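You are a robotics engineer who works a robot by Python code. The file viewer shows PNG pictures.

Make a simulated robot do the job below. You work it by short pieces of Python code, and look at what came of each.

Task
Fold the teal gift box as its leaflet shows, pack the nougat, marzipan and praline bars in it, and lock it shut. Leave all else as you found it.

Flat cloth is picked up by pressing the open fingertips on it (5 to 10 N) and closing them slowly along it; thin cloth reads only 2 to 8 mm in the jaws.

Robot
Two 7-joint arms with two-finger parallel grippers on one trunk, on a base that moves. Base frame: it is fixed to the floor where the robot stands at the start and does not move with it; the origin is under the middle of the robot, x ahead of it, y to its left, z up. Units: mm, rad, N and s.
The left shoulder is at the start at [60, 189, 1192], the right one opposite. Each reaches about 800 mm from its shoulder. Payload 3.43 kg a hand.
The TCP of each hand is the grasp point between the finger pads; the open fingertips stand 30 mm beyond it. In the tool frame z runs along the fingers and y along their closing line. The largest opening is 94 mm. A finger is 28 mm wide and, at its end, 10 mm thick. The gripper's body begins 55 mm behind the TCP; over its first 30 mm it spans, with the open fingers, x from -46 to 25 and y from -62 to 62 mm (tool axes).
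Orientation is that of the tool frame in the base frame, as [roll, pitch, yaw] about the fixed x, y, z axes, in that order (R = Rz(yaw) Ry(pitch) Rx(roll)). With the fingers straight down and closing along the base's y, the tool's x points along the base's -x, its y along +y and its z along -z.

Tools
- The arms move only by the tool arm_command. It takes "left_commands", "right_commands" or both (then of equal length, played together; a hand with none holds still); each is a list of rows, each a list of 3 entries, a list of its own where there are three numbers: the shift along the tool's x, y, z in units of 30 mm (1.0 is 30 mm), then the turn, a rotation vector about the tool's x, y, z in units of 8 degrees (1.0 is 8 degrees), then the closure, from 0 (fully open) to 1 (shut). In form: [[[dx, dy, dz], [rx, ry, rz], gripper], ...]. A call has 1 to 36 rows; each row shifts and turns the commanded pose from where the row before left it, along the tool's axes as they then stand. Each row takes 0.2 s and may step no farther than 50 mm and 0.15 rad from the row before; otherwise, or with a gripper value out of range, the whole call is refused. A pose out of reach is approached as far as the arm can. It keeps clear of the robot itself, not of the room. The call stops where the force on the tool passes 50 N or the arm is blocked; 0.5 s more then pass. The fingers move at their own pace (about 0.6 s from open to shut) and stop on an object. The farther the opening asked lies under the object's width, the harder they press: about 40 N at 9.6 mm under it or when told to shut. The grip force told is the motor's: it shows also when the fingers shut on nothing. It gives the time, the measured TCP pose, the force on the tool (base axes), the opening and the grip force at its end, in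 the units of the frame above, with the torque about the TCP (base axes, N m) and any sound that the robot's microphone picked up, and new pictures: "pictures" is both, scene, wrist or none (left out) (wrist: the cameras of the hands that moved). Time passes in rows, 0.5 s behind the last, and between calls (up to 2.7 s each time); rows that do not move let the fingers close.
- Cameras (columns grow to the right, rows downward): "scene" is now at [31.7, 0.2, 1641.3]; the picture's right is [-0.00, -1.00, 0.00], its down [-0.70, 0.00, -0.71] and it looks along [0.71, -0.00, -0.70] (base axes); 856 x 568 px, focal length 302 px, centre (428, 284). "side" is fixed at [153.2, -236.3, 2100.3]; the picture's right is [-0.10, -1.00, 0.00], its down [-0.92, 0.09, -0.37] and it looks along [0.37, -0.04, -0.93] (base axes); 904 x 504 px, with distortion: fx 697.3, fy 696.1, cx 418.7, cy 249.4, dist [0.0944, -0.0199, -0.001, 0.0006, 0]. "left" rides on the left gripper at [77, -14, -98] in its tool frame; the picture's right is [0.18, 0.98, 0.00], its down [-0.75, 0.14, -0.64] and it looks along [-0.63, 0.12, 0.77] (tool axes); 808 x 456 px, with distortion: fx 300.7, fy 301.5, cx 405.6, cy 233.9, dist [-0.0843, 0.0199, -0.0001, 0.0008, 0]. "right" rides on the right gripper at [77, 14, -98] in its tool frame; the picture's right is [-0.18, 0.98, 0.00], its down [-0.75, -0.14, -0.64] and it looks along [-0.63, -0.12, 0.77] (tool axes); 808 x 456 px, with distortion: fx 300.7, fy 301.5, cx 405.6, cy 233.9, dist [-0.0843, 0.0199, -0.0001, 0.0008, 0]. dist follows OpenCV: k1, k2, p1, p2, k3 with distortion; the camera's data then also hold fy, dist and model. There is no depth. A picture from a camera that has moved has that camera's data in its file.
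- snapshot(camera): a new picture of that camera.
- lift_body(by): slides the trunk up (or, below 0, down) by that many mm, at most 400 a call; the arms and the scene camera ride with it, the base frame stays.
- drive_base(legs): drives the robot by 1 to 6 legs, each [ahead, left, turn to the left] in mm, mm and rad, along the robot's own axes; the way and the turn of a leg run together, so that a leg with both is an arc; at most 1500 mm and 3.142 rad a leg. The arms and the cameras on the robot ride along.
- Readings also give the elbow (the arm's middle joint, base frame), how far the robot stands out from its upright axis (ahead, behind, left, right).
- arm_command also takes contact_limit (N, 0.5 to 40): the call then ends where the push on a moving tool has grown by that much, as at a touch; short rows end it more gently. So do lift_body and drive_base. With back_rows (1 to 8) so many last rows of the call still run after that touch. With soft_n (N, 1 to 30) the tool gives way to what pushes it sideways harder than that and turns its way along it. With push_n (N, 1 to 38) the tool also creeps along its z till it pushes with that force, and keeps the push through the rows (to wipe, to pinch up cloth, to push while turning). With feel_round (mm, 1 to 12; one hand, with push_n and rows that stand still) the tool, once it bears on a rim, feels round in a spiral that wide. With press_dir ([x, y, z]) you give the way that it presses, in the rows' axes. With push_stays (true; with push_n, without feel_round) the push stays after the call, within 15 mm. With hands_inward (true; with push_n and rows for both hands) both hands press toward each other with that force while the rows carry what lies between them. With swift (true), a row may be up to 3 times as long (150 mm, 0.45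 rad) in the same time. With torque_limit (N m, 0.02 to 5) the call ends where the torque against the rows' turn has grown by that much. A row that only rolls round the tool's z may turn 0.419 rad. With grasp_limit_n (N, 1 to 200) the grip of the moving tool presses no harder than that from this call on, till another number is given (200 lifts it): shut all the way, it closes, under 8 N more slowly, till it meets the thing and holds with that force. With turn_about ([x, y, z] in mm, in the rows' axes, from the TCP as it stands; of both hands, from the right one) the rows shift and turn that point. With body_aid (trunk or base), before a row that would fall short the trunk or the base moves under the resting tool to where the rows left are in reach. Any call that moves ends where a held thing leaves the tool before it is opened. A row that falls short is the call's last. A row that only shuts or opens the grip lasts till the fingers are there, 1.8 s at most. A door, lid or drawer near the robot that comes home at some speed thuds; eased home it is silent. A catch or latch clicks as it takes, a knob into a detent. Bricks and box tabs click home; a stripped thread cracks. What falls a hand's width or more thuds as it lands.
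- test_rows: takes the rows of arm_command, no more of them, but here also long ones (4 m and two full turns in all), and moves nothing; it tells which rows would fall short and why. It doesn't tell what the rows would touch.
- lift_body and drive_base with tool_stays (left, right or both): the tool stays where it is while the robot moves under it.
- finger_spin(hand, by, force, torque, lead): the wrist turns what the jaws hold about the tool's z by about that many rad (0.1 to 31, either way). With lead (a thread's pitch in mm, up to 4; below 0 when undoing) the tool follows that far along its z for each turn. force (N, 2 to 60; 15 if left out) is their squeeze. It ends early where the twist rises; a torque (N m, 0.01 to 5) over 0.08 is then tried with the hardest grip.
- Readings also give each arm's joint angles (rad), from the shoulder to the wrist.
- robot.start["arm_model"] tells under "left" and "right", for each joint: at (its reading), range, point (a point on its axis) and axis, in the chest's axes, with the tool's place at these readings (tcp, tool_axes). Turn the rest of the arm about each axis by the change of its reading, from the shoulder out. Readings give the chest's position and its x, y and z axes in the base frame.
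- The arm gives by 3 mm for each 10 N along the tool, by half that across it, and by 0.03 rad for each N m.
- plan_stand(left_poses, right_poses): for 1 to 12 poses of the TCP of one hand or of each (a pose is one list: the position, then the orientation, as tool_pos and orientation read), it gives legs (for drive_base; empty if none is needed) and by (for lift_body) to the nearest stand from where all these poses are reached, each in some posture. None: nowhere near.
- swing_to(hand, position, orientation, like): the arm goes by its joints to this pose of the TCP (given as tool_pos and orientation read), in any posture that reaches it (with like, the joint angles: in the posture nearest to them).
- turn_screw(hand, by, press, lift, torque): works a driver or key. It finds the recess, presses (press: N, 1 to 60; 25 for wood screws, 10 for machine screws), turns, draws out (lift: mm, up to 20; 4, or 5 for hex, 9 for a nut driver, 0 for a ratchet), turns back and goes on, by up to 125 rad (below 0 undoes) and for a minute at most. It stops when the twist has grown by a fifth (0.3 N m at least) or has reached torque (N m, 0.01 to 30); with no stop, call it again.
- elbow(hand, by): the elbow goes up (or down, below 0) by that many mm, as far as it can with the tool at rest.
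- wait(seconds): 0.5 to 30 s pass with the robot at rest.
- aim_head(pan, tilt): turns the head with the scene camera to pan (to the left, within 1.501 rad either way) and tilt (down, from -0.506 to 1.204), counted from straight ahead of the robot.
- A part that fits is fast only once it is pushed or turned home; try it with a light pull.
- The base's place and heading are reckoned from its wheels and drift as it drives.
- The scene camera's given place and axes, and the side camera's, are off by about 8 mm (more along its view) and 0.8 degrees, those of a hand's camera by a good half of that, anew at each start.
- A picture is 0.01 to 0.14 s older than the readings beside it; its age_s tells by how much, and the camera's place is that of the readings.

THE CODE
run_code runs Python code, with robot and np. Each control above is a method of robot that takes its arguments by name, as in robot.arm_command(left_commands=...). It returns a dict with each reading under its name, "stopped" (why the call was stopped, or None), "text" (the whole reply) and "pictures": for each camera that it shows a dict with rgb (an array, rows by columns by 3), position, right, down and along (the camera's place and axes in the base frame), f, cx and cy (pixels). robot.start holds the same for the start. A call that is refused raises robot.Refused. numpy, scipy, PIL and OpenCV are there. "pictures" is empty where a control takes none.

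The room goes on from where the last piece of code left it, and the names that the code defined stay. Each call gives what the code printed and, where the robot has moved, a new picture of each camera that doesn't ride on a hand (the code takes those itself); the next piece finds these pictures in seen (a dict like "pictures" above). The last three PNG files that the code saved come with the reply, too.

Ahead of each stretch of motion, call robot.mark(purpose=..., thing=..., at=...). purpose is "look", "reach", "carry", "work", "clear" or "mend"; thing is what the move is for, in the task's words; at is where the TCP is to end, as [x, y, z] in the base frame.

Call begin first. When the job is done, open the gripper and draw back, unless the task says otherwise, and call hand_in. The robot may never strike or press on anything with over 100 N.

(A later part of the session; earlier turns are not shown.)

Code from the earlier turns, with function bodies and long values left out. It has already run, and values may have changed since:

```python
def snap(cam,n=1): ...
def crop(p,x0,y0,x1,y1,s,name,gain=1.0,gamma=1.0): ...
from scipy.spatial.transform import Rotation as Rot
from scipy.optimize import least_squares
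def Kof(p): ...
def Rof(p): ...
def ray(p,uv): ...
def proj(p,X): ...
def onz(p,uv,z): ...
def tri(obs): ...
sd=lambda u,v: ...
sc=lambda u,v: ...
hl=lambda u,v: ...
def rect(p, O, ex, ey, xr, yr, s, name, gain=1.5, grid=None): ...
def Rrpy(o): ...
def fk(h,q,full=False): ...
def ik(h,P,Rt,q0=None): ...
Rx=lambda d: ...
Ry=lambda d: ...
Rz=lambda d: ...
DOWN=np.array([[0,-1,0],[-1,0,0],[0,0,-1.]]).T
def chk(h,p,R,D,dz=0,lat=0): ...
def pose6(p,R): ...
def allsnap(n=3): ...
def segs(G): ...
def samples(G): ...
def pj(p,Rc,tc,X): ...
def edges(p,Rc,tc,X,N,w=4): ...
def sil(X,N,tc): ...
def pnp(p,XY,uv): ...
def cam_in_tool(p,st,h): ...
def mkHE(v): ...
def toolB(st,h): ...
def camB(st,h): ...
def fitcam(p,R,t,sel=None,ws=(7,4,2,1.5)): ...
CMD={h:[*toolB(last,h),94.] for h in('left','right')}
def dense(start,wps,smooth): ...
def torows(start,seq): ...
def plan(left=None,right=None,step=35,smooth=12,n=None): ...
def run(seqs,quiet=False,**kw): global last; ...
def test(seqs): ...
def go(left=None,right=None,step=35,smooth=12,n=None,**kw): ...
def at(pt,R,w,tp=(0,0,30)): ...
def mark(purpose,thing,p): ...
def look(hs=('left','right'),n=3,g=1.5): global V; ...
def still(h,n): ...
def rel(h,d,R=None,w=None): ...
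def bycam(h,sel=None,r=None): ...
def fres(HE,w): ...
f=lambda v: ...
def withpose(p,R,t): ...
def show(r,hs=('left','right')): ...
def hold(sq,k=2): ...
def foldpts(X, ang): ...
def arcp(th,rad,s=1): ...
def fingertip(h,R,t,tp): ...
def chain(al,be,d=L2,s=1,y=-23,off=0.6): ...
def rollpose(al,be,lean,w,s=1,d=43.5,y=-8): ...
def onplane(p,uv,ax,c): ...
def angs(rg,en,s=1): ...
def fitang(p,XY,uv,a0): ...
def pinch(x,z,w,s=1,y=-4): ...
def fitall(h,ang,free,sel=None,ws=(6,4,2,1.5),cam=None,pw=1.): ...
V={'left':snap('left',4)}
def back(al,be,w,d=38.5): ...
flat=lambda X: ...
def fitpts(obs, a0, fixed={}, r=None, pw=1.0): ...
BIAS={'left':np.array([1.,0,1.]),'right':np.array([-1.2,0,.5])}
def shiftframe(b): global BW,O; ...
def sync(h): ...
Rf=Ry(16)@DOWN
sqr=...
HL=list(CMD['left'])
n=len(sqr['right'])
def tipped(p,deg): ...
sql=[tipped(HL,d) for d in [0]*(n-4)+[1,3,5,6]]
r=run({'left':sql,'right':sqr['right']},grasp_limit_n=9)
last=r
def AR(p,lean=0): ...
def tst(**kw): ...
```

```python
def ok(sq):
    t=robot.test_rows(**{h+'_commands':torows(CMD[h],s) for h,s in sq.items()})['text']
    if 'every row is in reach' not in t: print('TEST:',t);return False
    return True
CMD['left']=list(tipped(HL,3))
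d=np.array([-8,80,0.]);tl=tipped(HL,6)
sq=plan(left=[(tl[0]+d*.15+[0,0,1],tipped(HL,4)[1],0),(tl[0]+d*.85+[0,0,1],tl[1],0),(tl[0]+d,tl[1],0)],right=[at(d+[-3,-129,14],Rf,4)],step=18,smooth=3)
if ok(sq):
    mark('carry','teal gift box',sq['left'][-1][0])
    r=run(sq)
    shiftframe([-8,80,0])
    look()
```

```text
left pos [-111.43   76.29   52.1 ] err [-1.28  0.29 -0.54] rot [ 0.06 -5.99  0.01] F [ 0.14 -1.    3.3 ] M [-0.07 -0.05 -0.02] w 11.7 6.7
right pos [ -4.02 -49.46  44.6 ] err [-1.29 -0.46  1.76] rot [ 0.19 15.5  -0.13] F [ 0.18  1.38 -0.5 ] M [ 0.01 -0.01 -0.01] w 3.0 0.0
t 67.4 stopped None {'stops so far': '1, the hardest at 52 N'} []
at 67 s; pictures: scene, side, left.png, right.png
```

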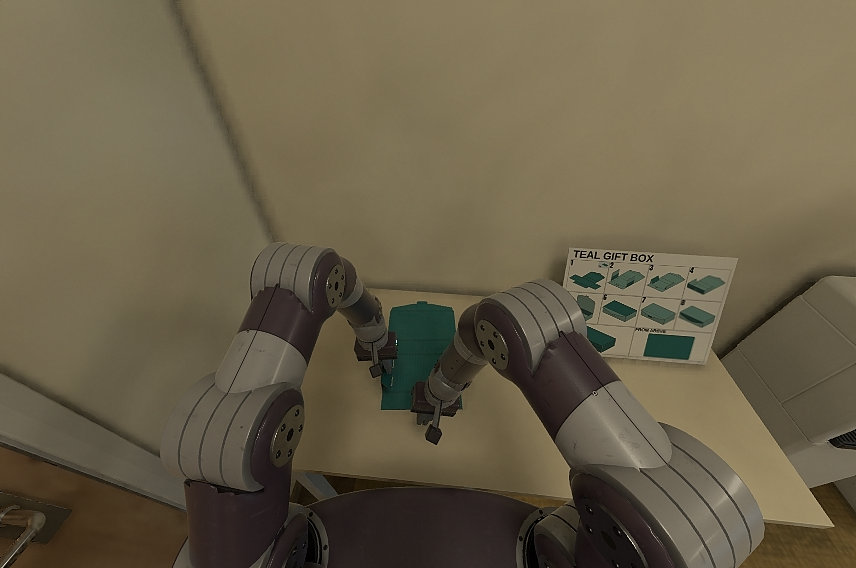

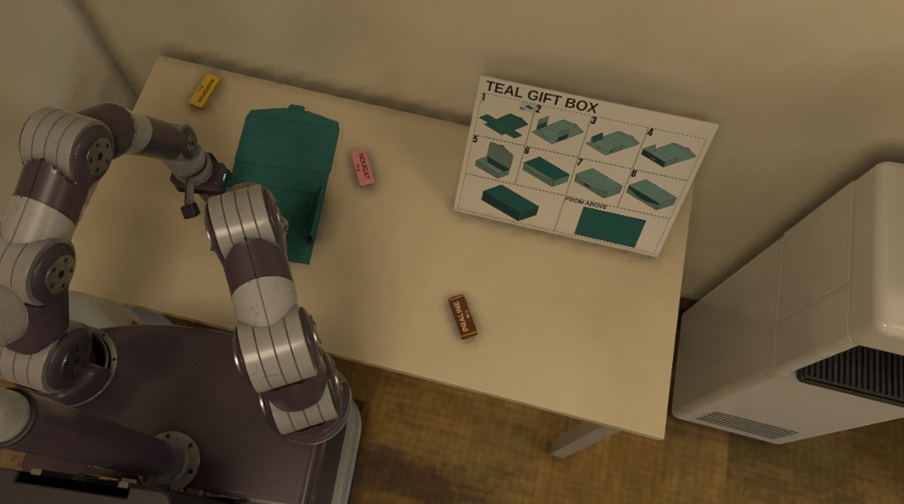

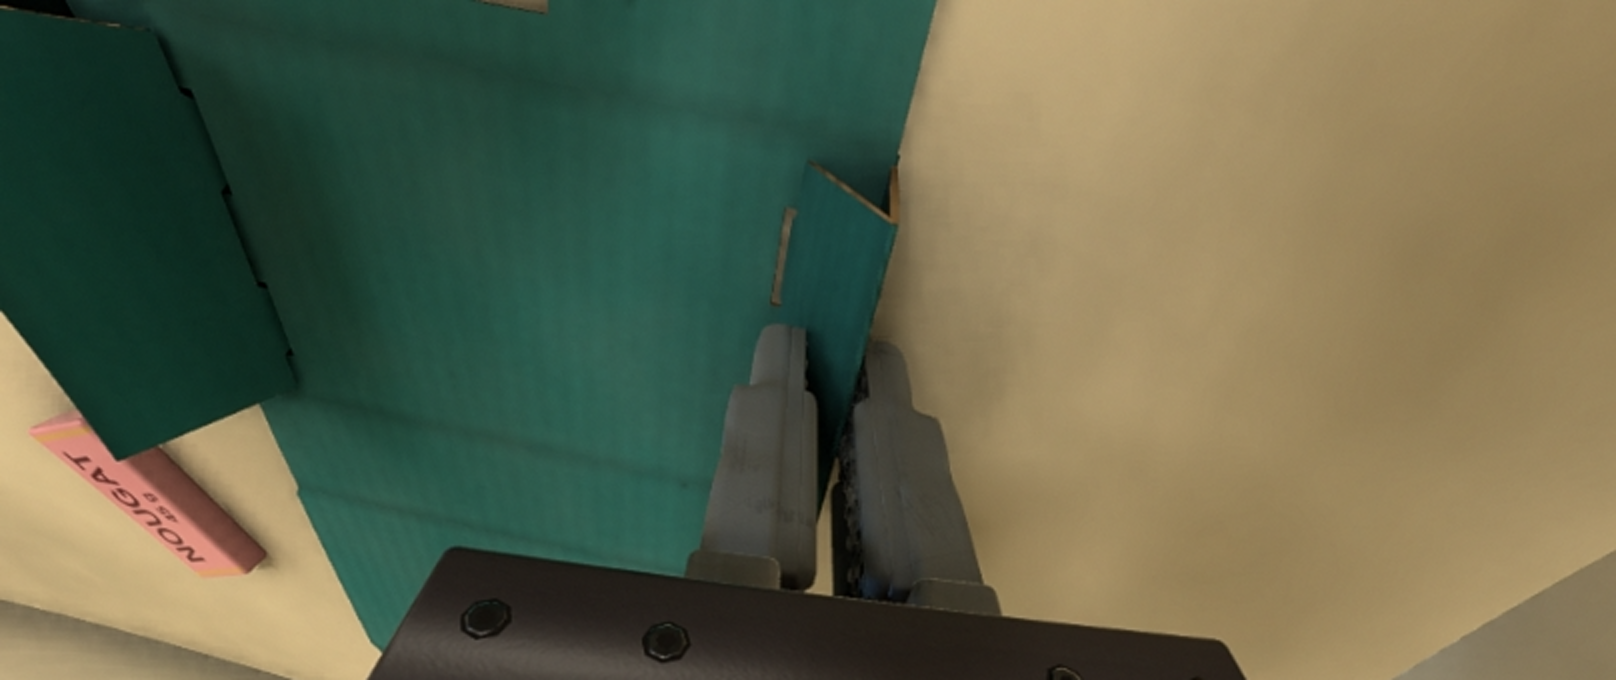

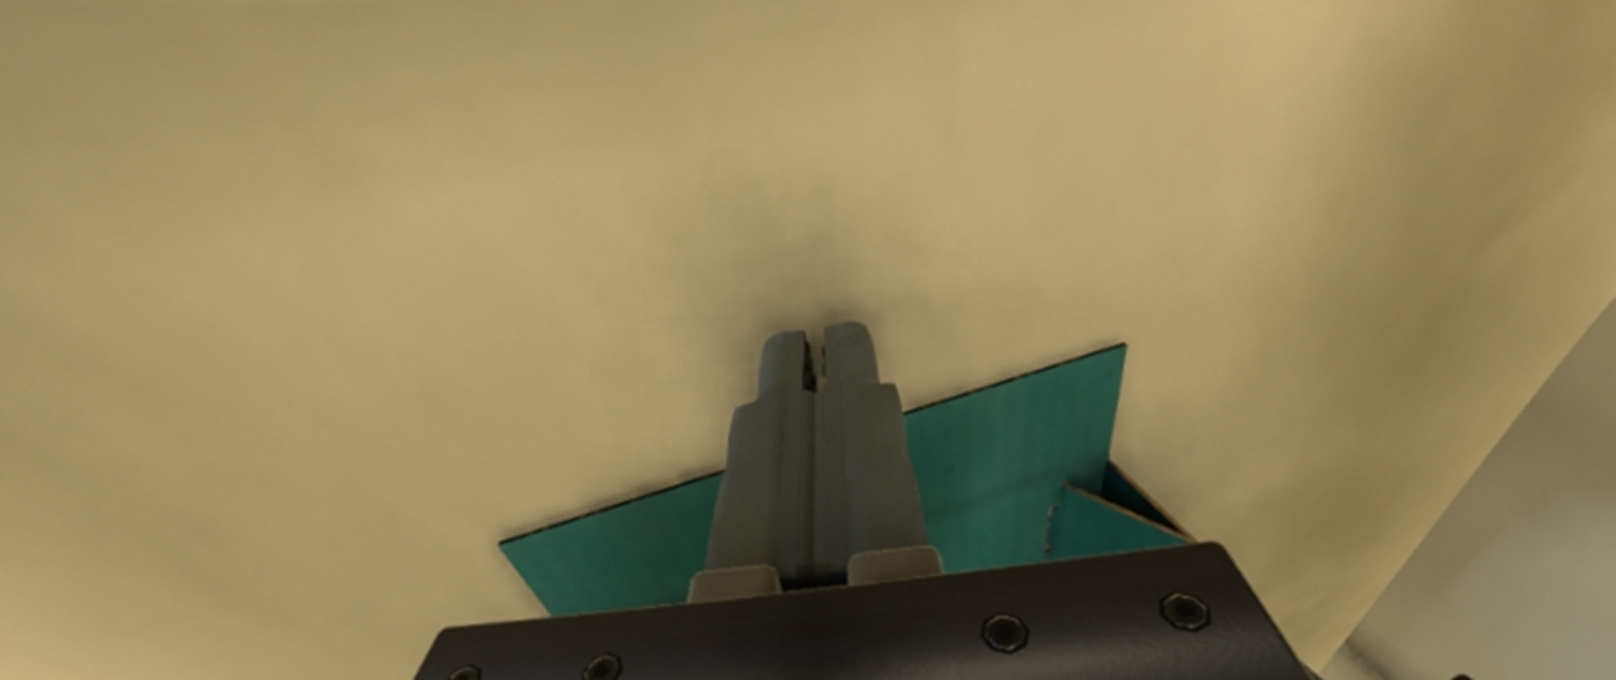

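```python
def fitpts(obs,a0,fixed={},r=None,pw=1.,tip=False):
    r=r or last;ks=list(a0);hs=list(obs);n0=4+len(ks)
    def cams(v):
        c0=np.array([-102.6,0,0]);T=Ry(-v[3]);Rb=Rz(v[2])@T;tb=np.array([v[0],v[1],0])+Rz(v[2])@(c0-T@c0);o={}
        for i,h in enumerate(hs):
            R,t=camB(r,h);d=v[n0+6*i:n0+6+6*i];t=t-BIAS[h]+d[3:]
            o[h]=(Rb.T@Rot.from_rotvec(np.radians(d[:3])).as_matrix()@R,Rb.T@(t-tb))
        return o
    def f(v):
        a=dict(fixed);a.update(zip(ks,v[4:n0]));c=cams(v);out=[]
        for h in hs:
            X=np.array([list(x)+[.6]*(3-len(x)) for x,_ in obs[h]],float)
            out.append((pj(V[h],*c[h],foldpts(X,a))-np.array([hl(*u) for _,u in obs[h]])).ravel())
        return np.r_[np.concatenate(out),pw*v[n0:]*np.tile([3,3,3,.7,.7,.7],len(hs)),v[3]*(0 if tip else 1e3)]
    s=least_squares(f,np.r_[0,0,0,0,[a0[k] for k in ks],np.zeros(6*len(hs))]);v=s.x
    a=dict(fixed);a.update(zip(ks,v[4:n0]));c=cams(v)
    print('blank',v[:4],{k:round(float(a[k]),1) for k in ks},'res',np.round(s.fun[:-6*len(hs)-1],1))
    for h in hs: print(h,'tcp in blank',fingertip(h,*c[h],(0,0,0)))
    return v[:4],a,c
WALLS=dict(ra=90.5,rb=155.7,la=90.5,lb=155.7)
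b,a,c=fitpts({'left':[((-102,-54.1),(895,169)),((-149.5,-54.1),(893,222)),((-199.4,-51.1),(809,163)),((149.5,54.1),(118,460)),((104,107),(297,492)),((199.4,-51.1),(151,28))],
 'right':[((102,-103),(499,544)),((-102,-103),(1126,344)),((-102,-54.1),(1108,461)),((-199.4,-51.1),(1064,484))]},dict(la=90,lb=156),WALLS,tip=True)
print(fingertip('right',*c['right'],(-14,0,30)))
```

```text
blank [-3.97  1.31  0.09 -0.16] {'la': 90.6, 'lb': 156.7} res [ 0.3 -1.3 -0.2  1.1  0.3 -0.4  0.1  0.4 -0.4 -1.7 -0.3  1.   0.  -0.1  0.3  0.1  0.2 -0.6 -0.5  0.2]
left tcp in blank [-99.8   -4.81  51.01]
right tcp in blank [   7.89 -132.05   43.63]
[  -0.07 -118.06   14.7 ]
at 67 s; pictures: none, as the robot has not moved
```

```python
shiftframe([-4,1.3,0])
CMD['right'][0]=np.array([7.8,-131.5,43.9]);CMD['left'][0]=np.array([-99.8,-4.8,50.4])
HL=list(CMD['left'])
def pitched(p,deg):
    c=np.array([0,56. if deg<0 else -56.,0]);T=Rx(deg);return (c+T@(p[0]-c),T@p[1],p[2])
sq=plan(left=[pitched(HL,-4.5)],right=[at([-5,-120,5.5],Rf,4)],n=3)
if ok(sq):
    mark('work','front wall of the teal gift box',sq['right'][-1][0])
    r=run(sq,grasp_limit_n=13)
    look()
```

```text
left pos [-97.37  -1.62  57.4 ] err [ 2.43 -0.96  2.39] rot [-4.4  -5.99  0.3 ] F [-0.56  0.17  1.  ] M [ 0.11 -0.02  0.01] w 11.5 10.2
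right pos [   2.67 -118.26   37.  ] err [-0.6   1.74  2.66] rot [ 0.09 15.5  -0.26] F [-0.9  0.3  0.3] M [-0.    0.02  0.01] w 3.0 0.0
t 68.4 stopped None {'stops so far': '1, the hardest at 52 N'} []
at 68 s; pictures: scene, side, left.png, right.png
```

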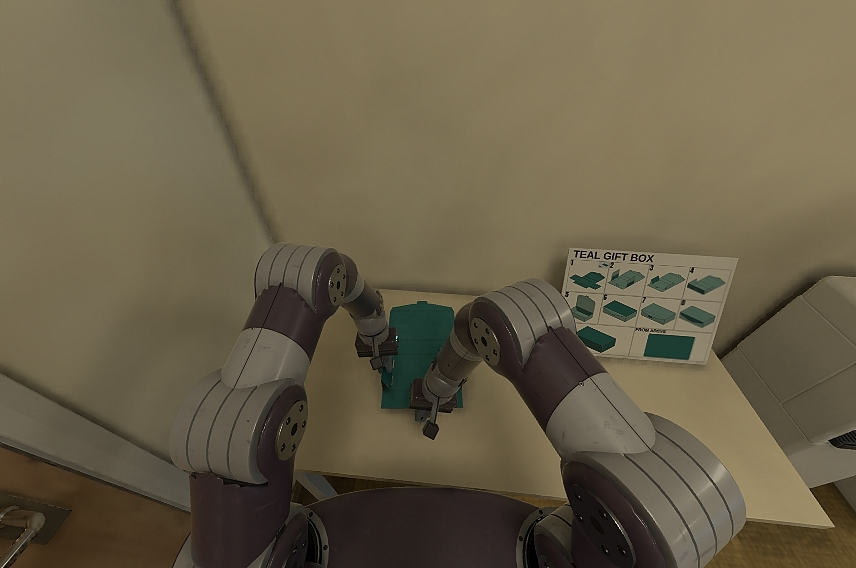

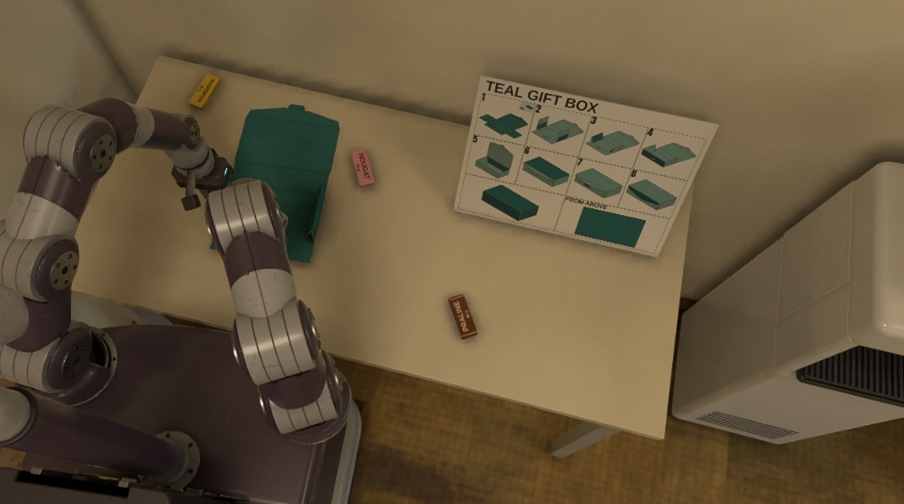

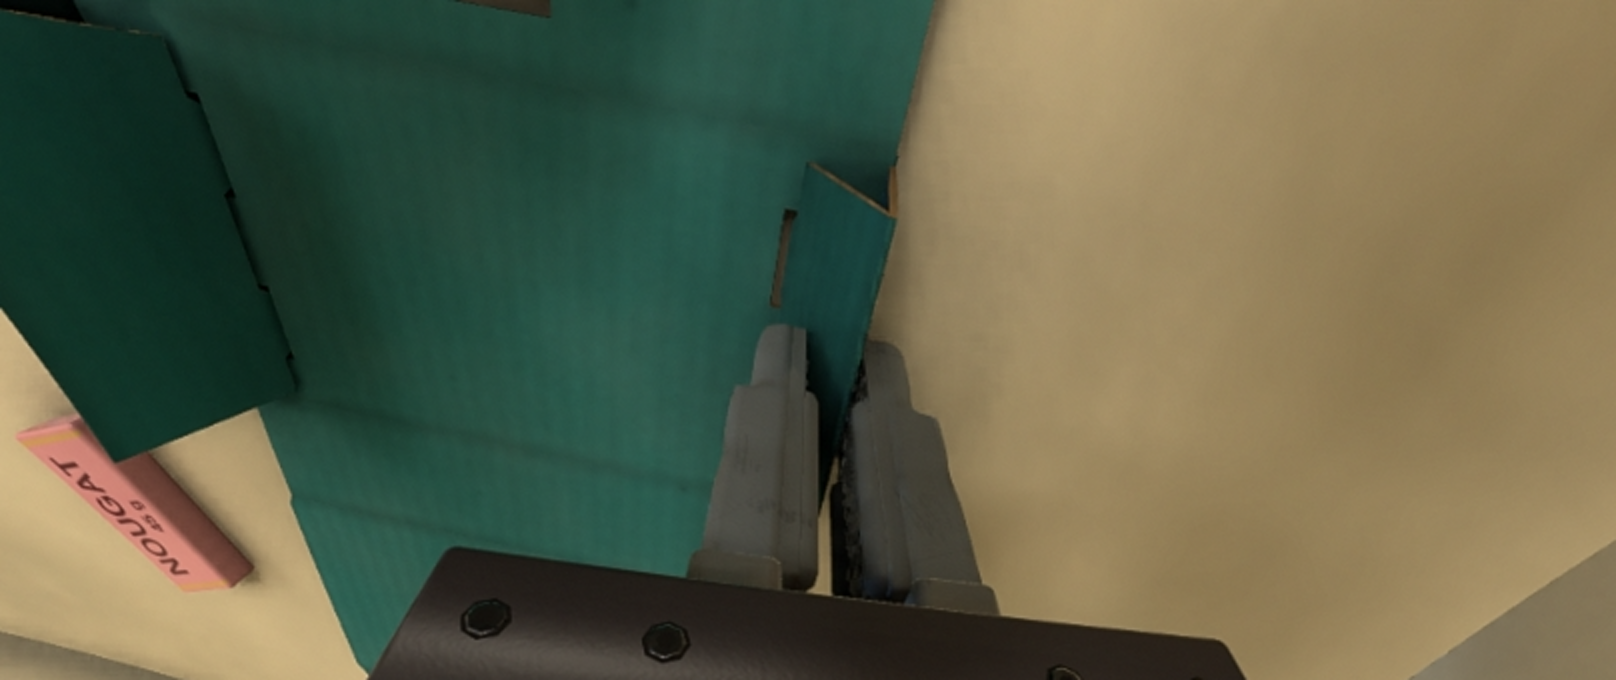

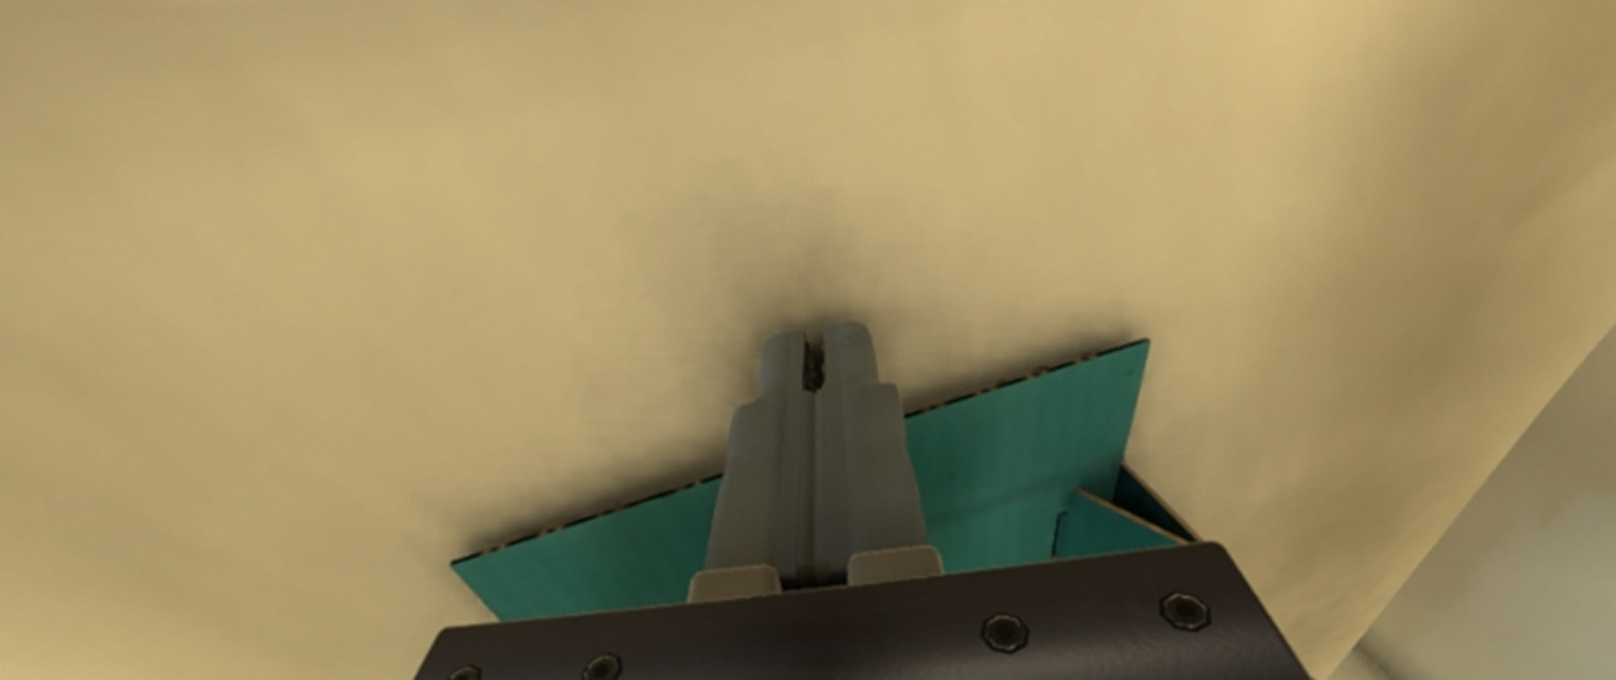

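```python
def fitpts(obs,a0,fixed={},r=None,pw=1.,tip=False):
    r=r or last;ks=list(a0);hs=list(obs);n0=6+len(ks)
    def bp(v): return Rz(v[2])@Rx(v[4])@Ry(v[5]),np.array([v[0],v[1],v[3]])
    def cams(v):
        Rb,tb=bp(v);o={}
        for i,h in enumerate(hs):
            R,t=camB(r,h);d=v[n0+6*i:n0+6+6*i];t=t-BIAS[h]+d[3:]
            o[h]=(Rb.T@Rot.from_rotvec(np.radians(d[:3])).as_matrix()@R,Rb.T@(t-tb))
        return o
    def f(v):
        a=dict(fixed);a.update(zip(ks,v[6:n0]));c=cams(v);out=[]
        for h in hs:
            X=np.array([list(x)+[.6]*(3-len(x)) for x,_ in obs[h]],float)
            out.append((pj(V[h],*c[h],foldpts(X,a))-np.array([hl(*u) for _,u in obs[h]])).ravel())
        return np.r_[np.concatenate(out),pw*v[n0:]*np.tile([3,3,3,.7,.7,.7],len(hs)),v[3:6]*(0 if tip else 1e3)]
    s=least_squares(f,np.r_[np.zeros(6),[a0[k] for k in ks],np.zeros(6*len(hs))]);v=s.x
    a=dict(fixed);a.update(zip(ks,v[6:n0]));c=cams(v)
    print('blank x,y,yaw,z,pitch,roll',v[:6],{k:round(float(a[k]),1) for k in ks},'res',np.round(s.fun[:-6*len(hs)-3],1))
    for h in hs: print(h,'tcp in blank',fingertip(h,*c[h],(0,0,0)))
    return v[:6],a,c
b,a,c=fitpts({'left':[((-102,-54.1),(894,169)),((-149.5,-54.1),(893,217)),((-199.4,-51.1),(809,164)),((149.5,54.1),(118,461)),((199.4,-51.1),(161,35))],
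 'right':[((102,-103),(450,564)),((-102,-103),(1149,340)),((-102,-54.1),(1123,465)),((-199.4,-51.1),(1076,489))]},{},WALLS,tip=True)
print(fingertip('right',*c['right'],(-14,0,30)),fingertip('right',*c['right'],(-14,-11,30)))
```

```text
blank x,y,yaw,z,pitch,roll [ 1.23  1.83  0.18  3.92 -2.44  0.23] {} res [ 0.3 -0.5  0.5  0.6 -1.2 -0.4 -0.4  0.1  0.6  0.   0.2  0.   0.8 -0.4  0.4 -1.  -1.5  1.2]
left tcp in blank [-99.73  -4.35  52.28]
right tcp in blank [   1.97 -122.4    27.02]
[  -5.84 -107.18   -1.32] [   4.77 -107.13   -4.22]
at 68 s; pictures: none, as the robot has not moved
```

```python
T=Rx(-3);f0=fingertip('right',*c['right'],(-14,0,30));P0=CMD['right'][0].copy()
def fw(y,z): return (P0+T@(np.array([f0[0],y,z])-f0),Rf,4)
sq=[fw(-105,-3.8),fw(-100.8,-3.8)]
for th,pre in[(7,2.3),(18,2.5),(31,2.5),(45,2.3),(58,2),(70,1.5),(82,1),(91,1)]:
    sq.append(fw(-56.3-47*np.cos(np.radians(th))+pre,min(47*np.sin(np.radians(th))-3.8,39)))
if ok({'right':sq}):
    mark('work','front wall of the teal gift box',sq[-1][0])
    r=run(hold({'right':sq}))
    look()
```

```text
left pos [-97.44  -1.33  57.6 ] err [ 2.36 -0.67  2.59] rot [-4.39 -6.    0.59] F [-0.25  1.76 -0.38] M [0.08 0.01 0.17] w 11.5 10.0
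right pos [  4.33 -64.24  73.3 ] err [1.06 1.03 1.46] rot [ 0.08 15.5  -0.15] F [ 0.1  -1.56  0.17] M [-0.06 -0.    0.02] w 3.0 0.1
t 70.8 stopped None {'stops so far': '1, the hardest at 52 N'} []
at 71 s; pictures: scene, side, left.png, right.png
```

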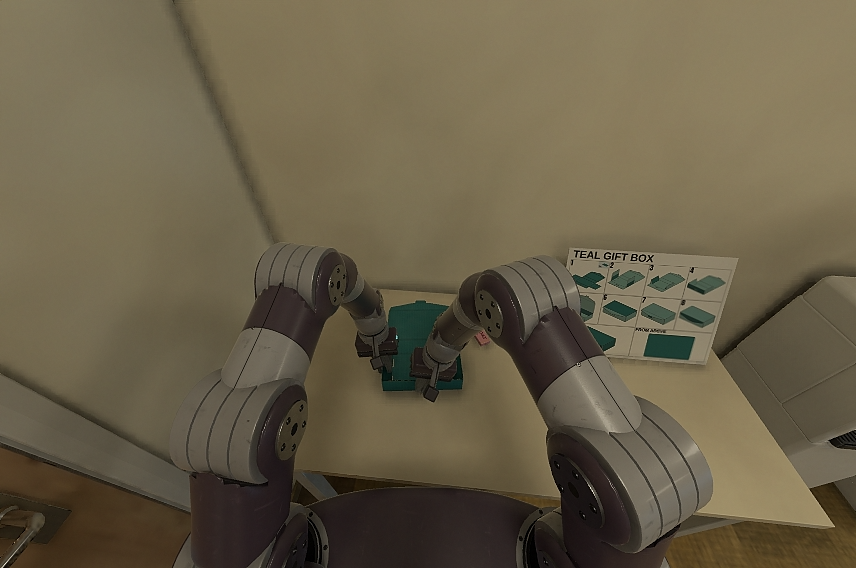

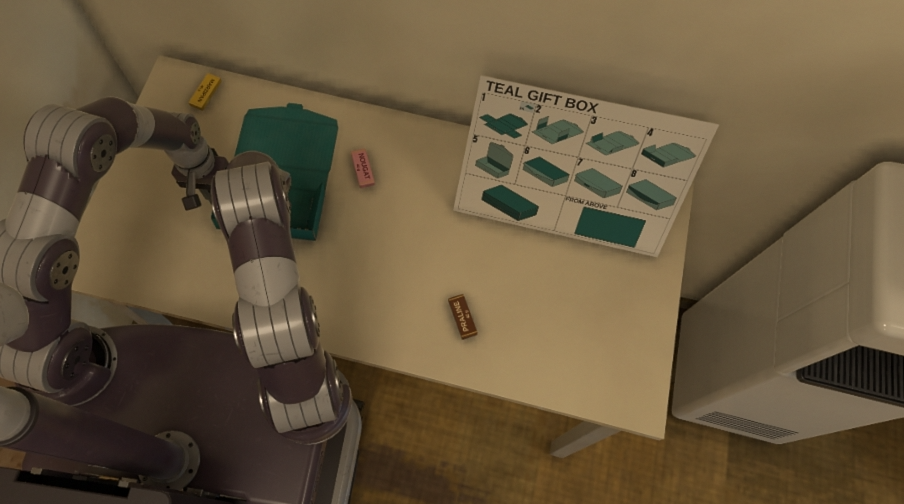

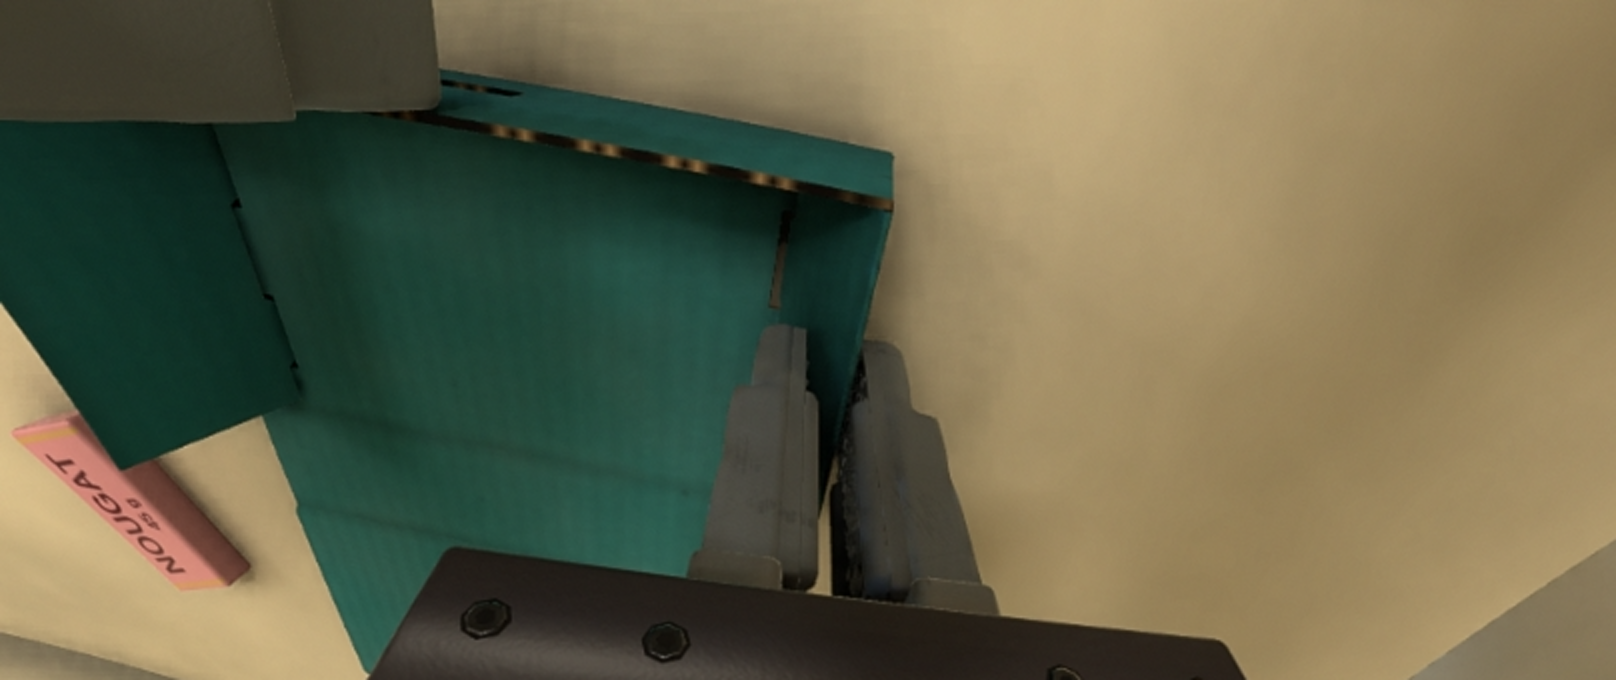

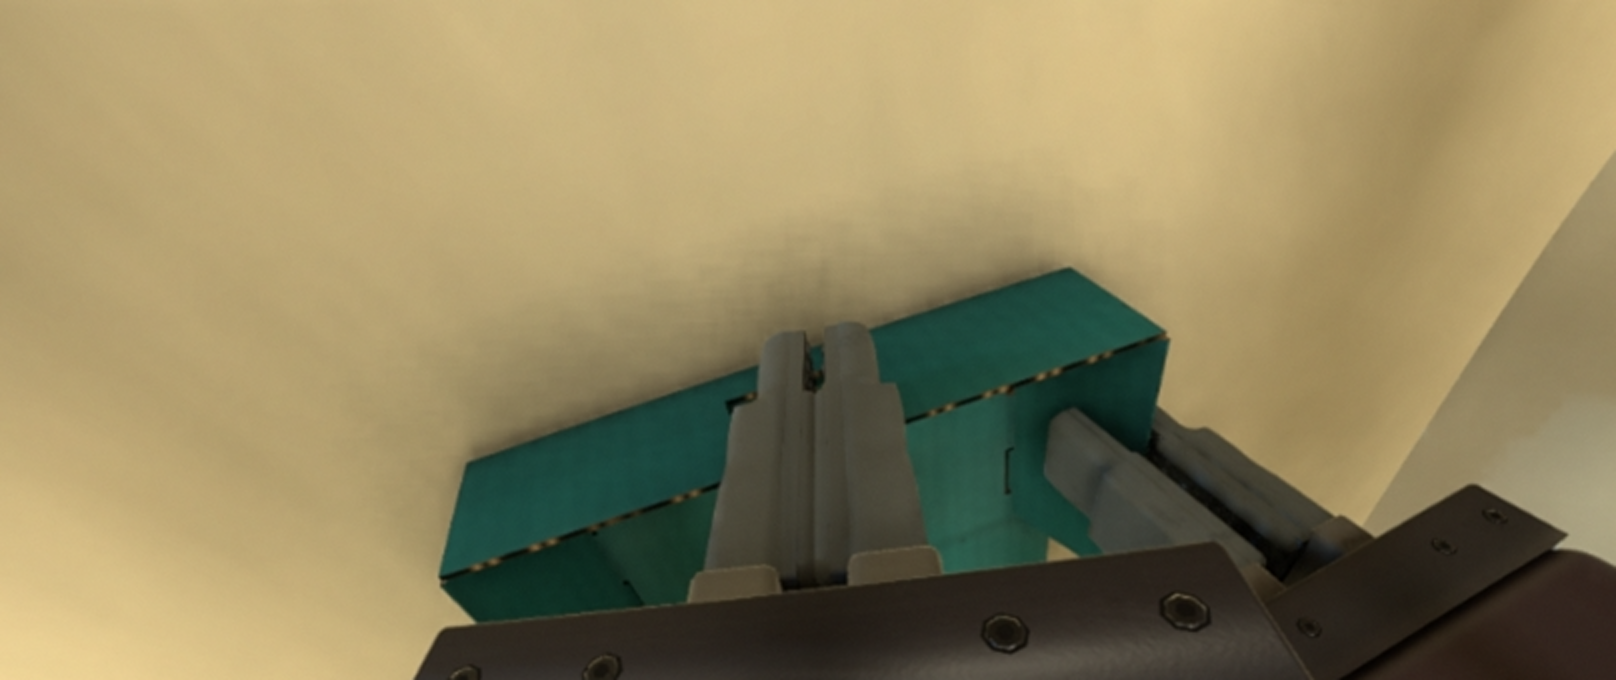

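```python
Rs=Rz(-12)@Ry(46)@DOWN
HL0=(HL[0]+[0,0,-.8],HL[1],0)
sq=plan(left=[pitched(HL,-4.5),pitched(HL,0),pitched(HL0,12)],right=[rel('right',(0,-22,0)),rel('right',(25,-30,28),Ry(22)@DOWN,0),at([135,60,75],Rs,0),at([122,168,50],Rs,0),at([121,170,13],Rs,0)],step=32,smooth=10)
n=len(sq['left']);sq['left']=[pitched(HL,-4.5)]*3+[pitched(HL if x<=0 else HL0,x) for x in np.linspace(-4.5,12,n-2)[1:]]
if ok(sq):
    mark('reach','lid of the teal gift box',sq['right'][-1][0])
    r=run(sq)
    look()
```

```text
TEST: right hand would fall short: row 11, 12 (row 11: joint 3, 6 at its end (1 is at the shoulder); short by 12.0 mm and 0.017 rad; another posture of the arm reaches the last pose; with body_aid the robot looks for a place from which the rows are in reach)
at 71 s; pictures: scene, side
```

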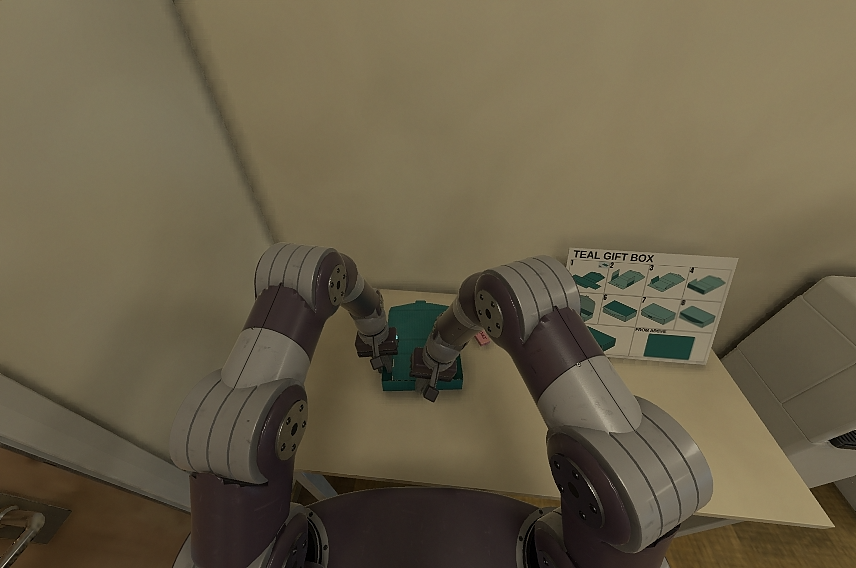

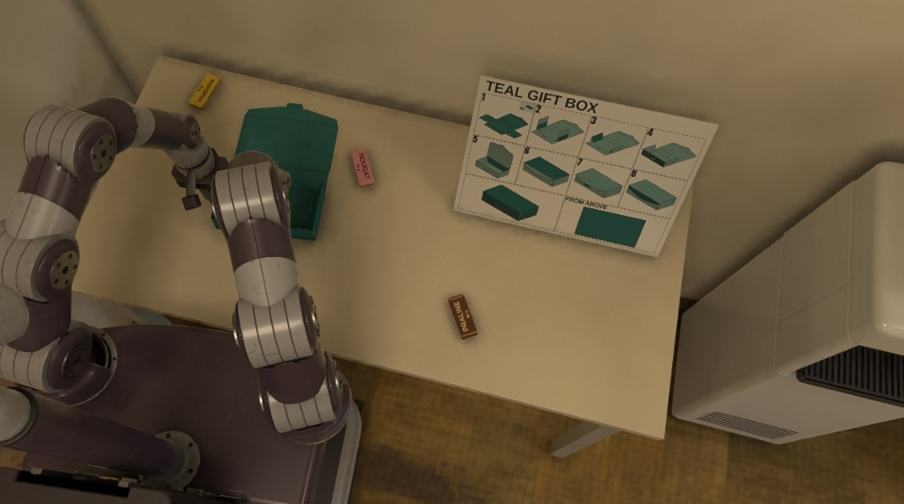

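```python
def lidpt(th,rho=100,x=104,pitch=0):
    p=np.array([x,56+rho*np.cos(np.radians(th)),rho*np.sin(np.radians(th))]);c=np.array([0,-56.,0]);return c+Rx(pitch)@(p-c)
CP=(14,10,13)
for yaw,ln in[(-25,46),(-35,48),(-45,52)]:
    Rs=Rz(yaw)@Ry(ln)@DOWN
    print(yaw,tst(right=[rel('right',(25,-30,28),Ry(22)@DOWN,0),at([135,60,75],Rs,0),at([122,165,50],Rs,0),at([121,168,13],Rs,0)]+[at(lidpt(t),Rs,0,CP) for t in(20,45,70,90)]))
```

```text
-25 (13, 'every row is in reach')
-35 (14, 'every row is in reach')
-45 (15, 'every row is in reach')
at 71 s; pictures: scene, side
```

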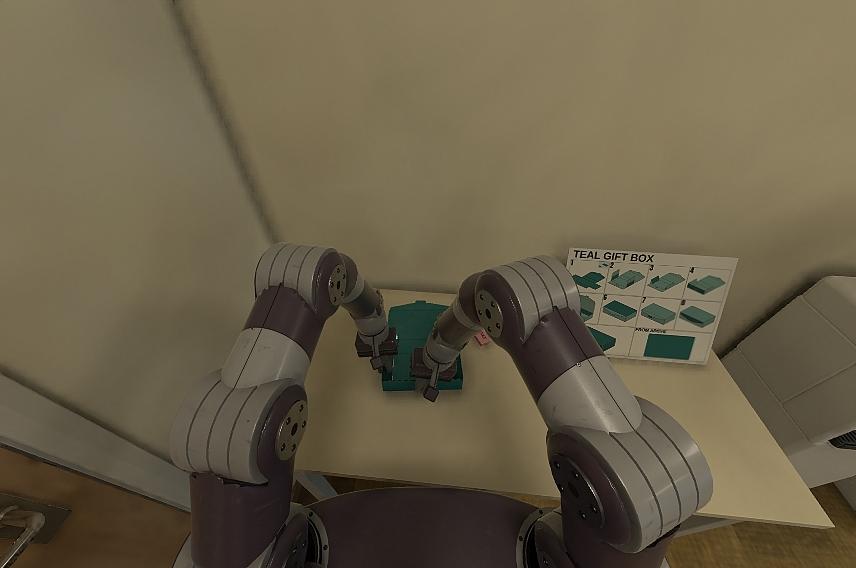

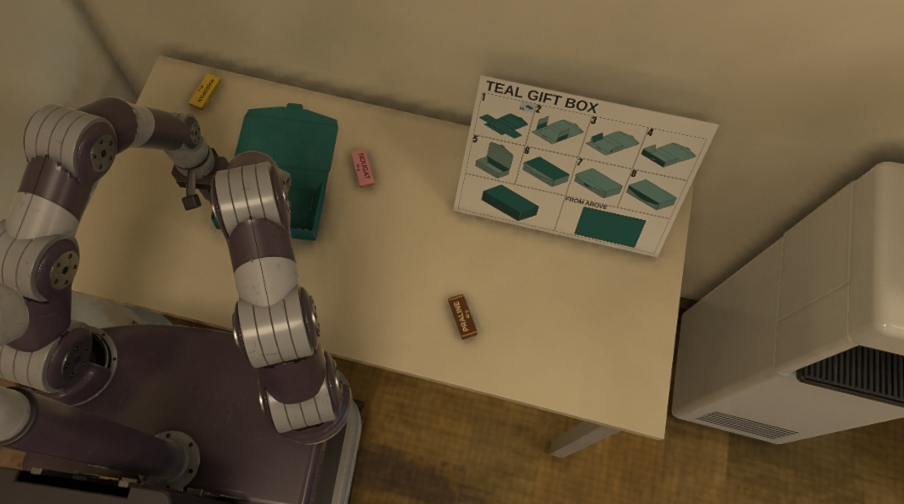

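```python
Rs=Rz(-27)@Ry(47)@DOWN
sq=plan(right=[rel('right',(0,-22,0)),rel('right',(25,-30,28),Ry(22)@DOWN,0),at([138,55,80],Rs,0),at([126,165,55],Rs,0),at([119,170,16],Rs,0)],step=32,smooth=8)
n=len(sq['right']);sq['left']=[pitched(HL,-4.5)]*3+[pitched(HL if x<=0 else HL0,x) for x in np.linspace(-4.5,12,n-2)[1:]]
if ok(sq):
    mark('reach','lid of the teal gift box',sq['right'][-1][0])
    r=run(sq)
    look()
```

```text
left pos [-98.82 -17.21  62.4 ] err [ 0.98 -0.98  3.24] rot [11.79 -6.08 -0.61] F [-0.02  0.51  0.2 ] M [-0.09 -0.04  0.03] w 10.9 10.3
right pos [138.84 161.5   39.5 ] err [0.29 1.46 3.04] rot [ 11.    45.85 -25.76] F [-0.32 -0.39  0.7 ] M [ 0.04 -0.03  0.03] w 0.0 30.9
t 74.1 stopped None {'stops so far': '1, the hardest at 52 N'} []
at 74 s; pictures: scene, side, left.png, right.png
```

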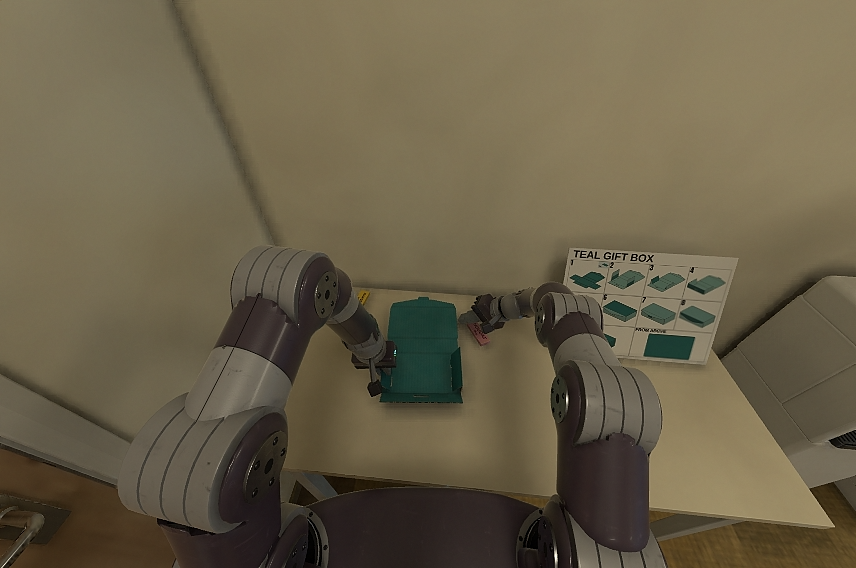

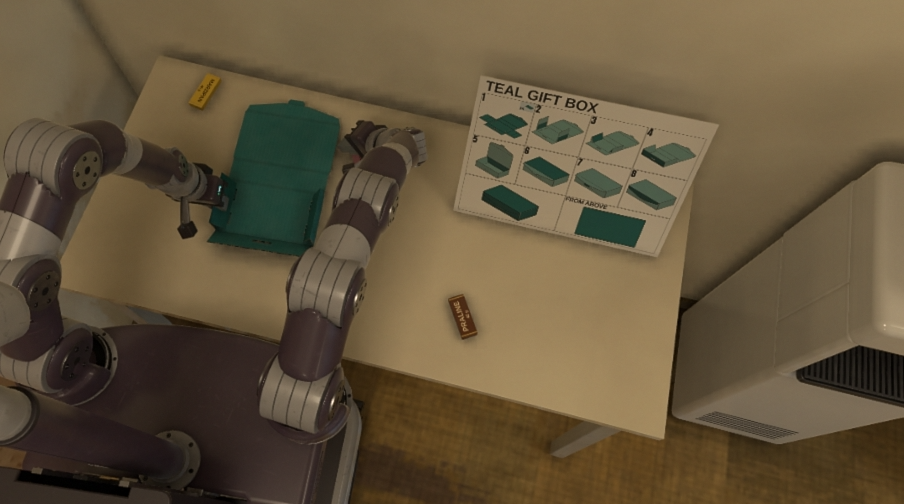

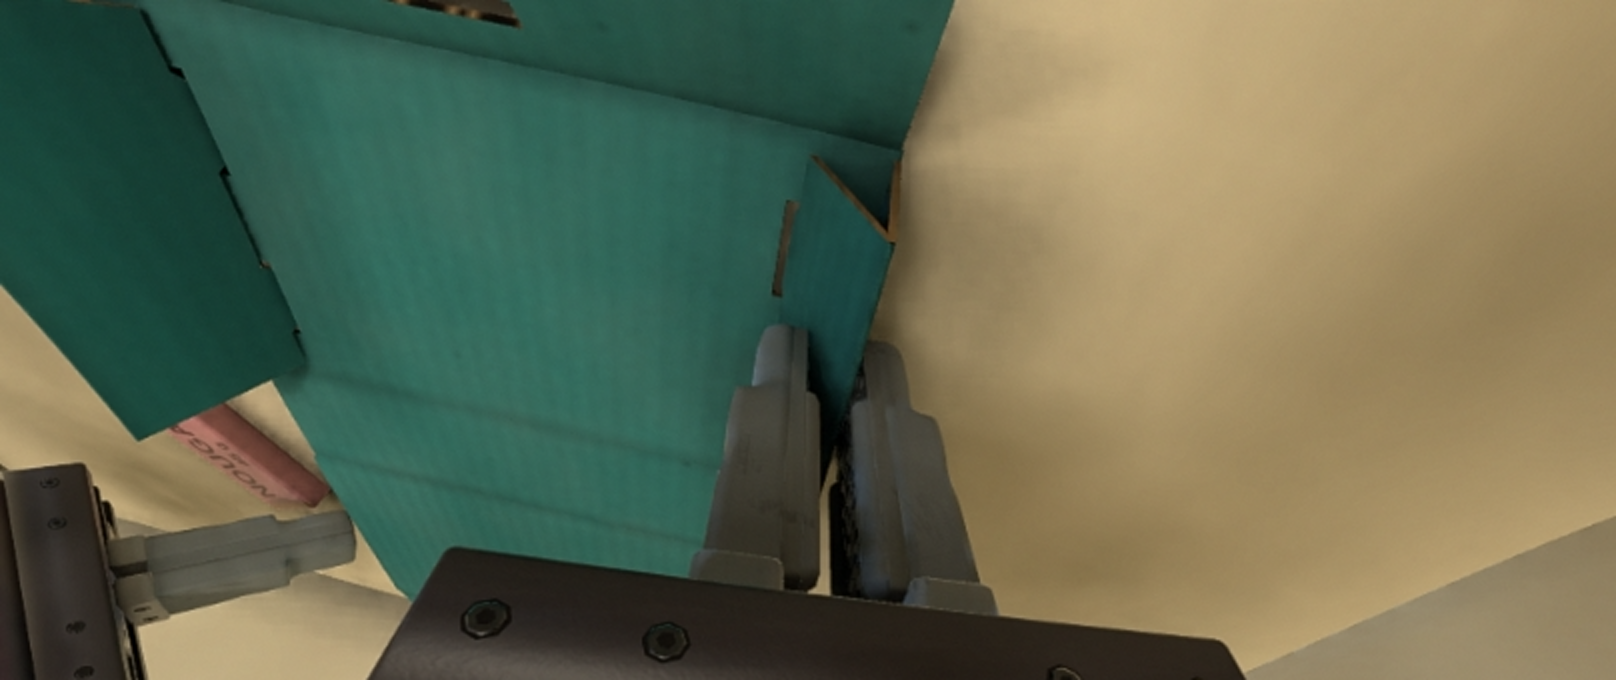

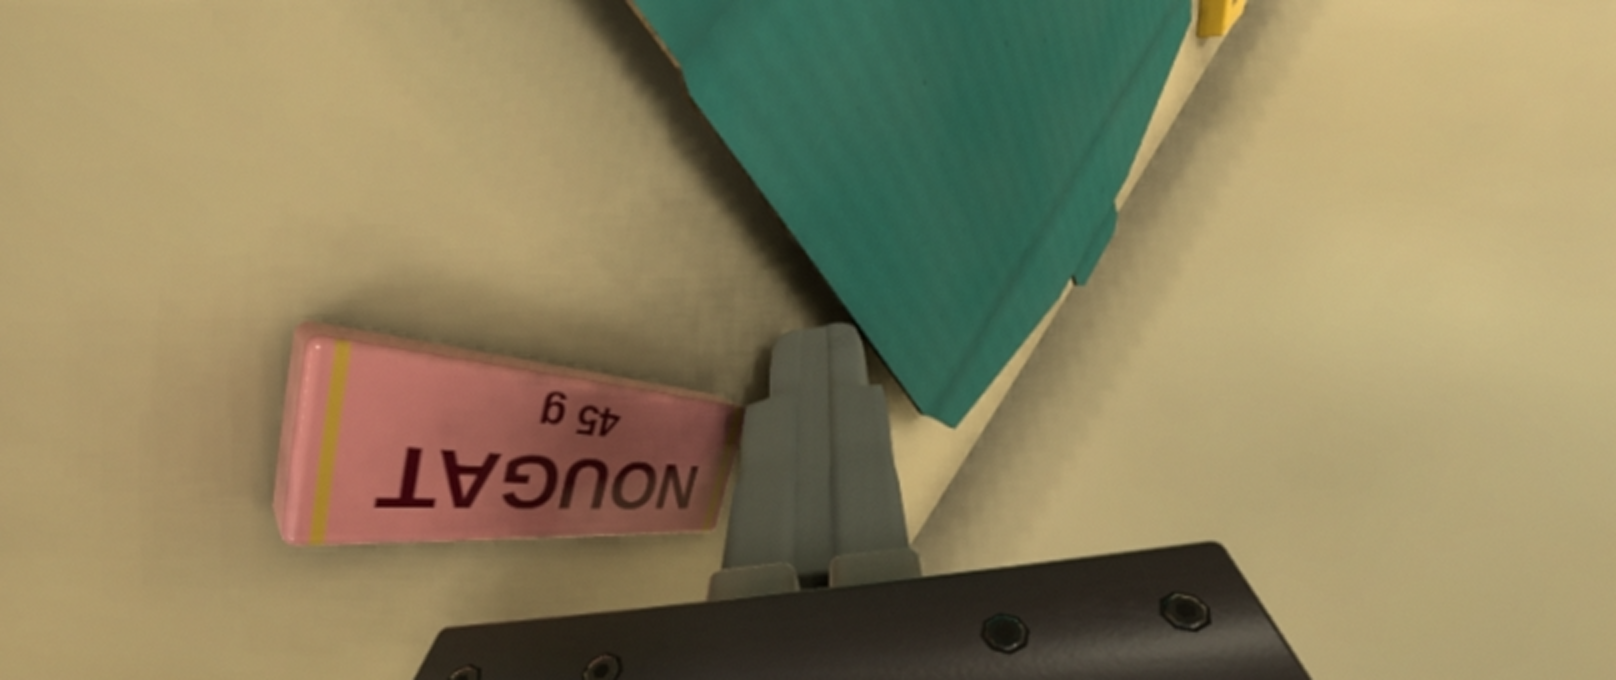

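```python
b,a,c=fitpts({'left':[((-102,-54.1),(899,162)),((-149.5,-54.1),(892,240)),((-199.4,-51.1),(816,157)),((149.5,54.1),(139,440)),((199.4,-51.1),(141,7)),((102,54.1),(273,380))][:5]+[((104,107),(315,458))],
 'right':[((104,107),(689,93)),((104,219),(921,413)),((97.5,234.5),(954,428)),((18,251.5),(1073,277)),((-18,251.5),(1115,203))]},dict(b=-3,l=-2),WALLS,tip=True)
def toW(b,X): return np.atleast_2d(X)@(Rz(b[2])@Rx(b[4])@Ry(b[5])).T+b[[0,1,3]]
print(toW(b,foldpts([(104,156,0),(104,185,0),(102,56,0),(102,-56,0),(-102,-56,0),(-102,56,0)],a)))
print(toW(b,[fingertip('right',*c['right'],p) for p in[(14,10,30),(-14,10,30),(0,-10,30)]]))
NV=(V['right'],camB(last,'right'))
```

```text
blank x,y,yaw,z,pitch,roll [-1.25 -3.53 -0.83  7.77  7.76  1.28] {'b': -2.6, 'l': -2.4} res [ 1.5  0.1  0.6  0.4 -2.6 -0.5 -0.1  0.1  0.6  0.2 -0.3 -0.8 -0.1 -0.2  1.6  2.4 -1.3 -1.2 -0.2 -1.4 -0.1  0.1]
left tcp in blank [-100.04   -6.86   52.12]
right tcp in blank [138.42 168.62  12.18]
[[ 104.82  150.44   19.88]
 [ 105.18  179.4    21.27]
 [ 101.53   50.78   13.07]
 [  99.92  -60.18   -2.06]
 [-104.02  -57.84    2.47]
 [-102.41   53.12   17.6 ]]
[[107.89 160.8   26.22]
 [120.59 185.75  26.16]
 [126.48 167.01  11.66]]
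at 74 s; pictures: none, as the robot has not moved
```

```python
HL1=(HL[0]+[0,0,-2.5],HL[1],0)
sq=plan(left=[pitched(HL1,18)],right=[at([116,170,9],Rs,0)],n=3)
if ok(sq):
    r=run(sq)
    look()
```

```text
left pos [-98.3  -22.33  63.3 ] err [ 1.5  -0.22  1.92] rot [17.74 -6.12 -1.  ] F [-0.04  0.61  0.5 ] M [-0.01 -0.01  0.  ] w 10.8 10.0
right pos [135.64 160.72  31.9 ] err [0.09 0.68 2.44] rot [ 11.17  45.87 -25.82] F [-0.14  0.17 -0.1 ] M [ 0.    0.02 -0.02] w 0.0 30.8
t 75.9 stopped None {'stops so far': '1, the hardest at 52 N'} []
at 76 s; pictures: scene, side, left.png, right.png
```

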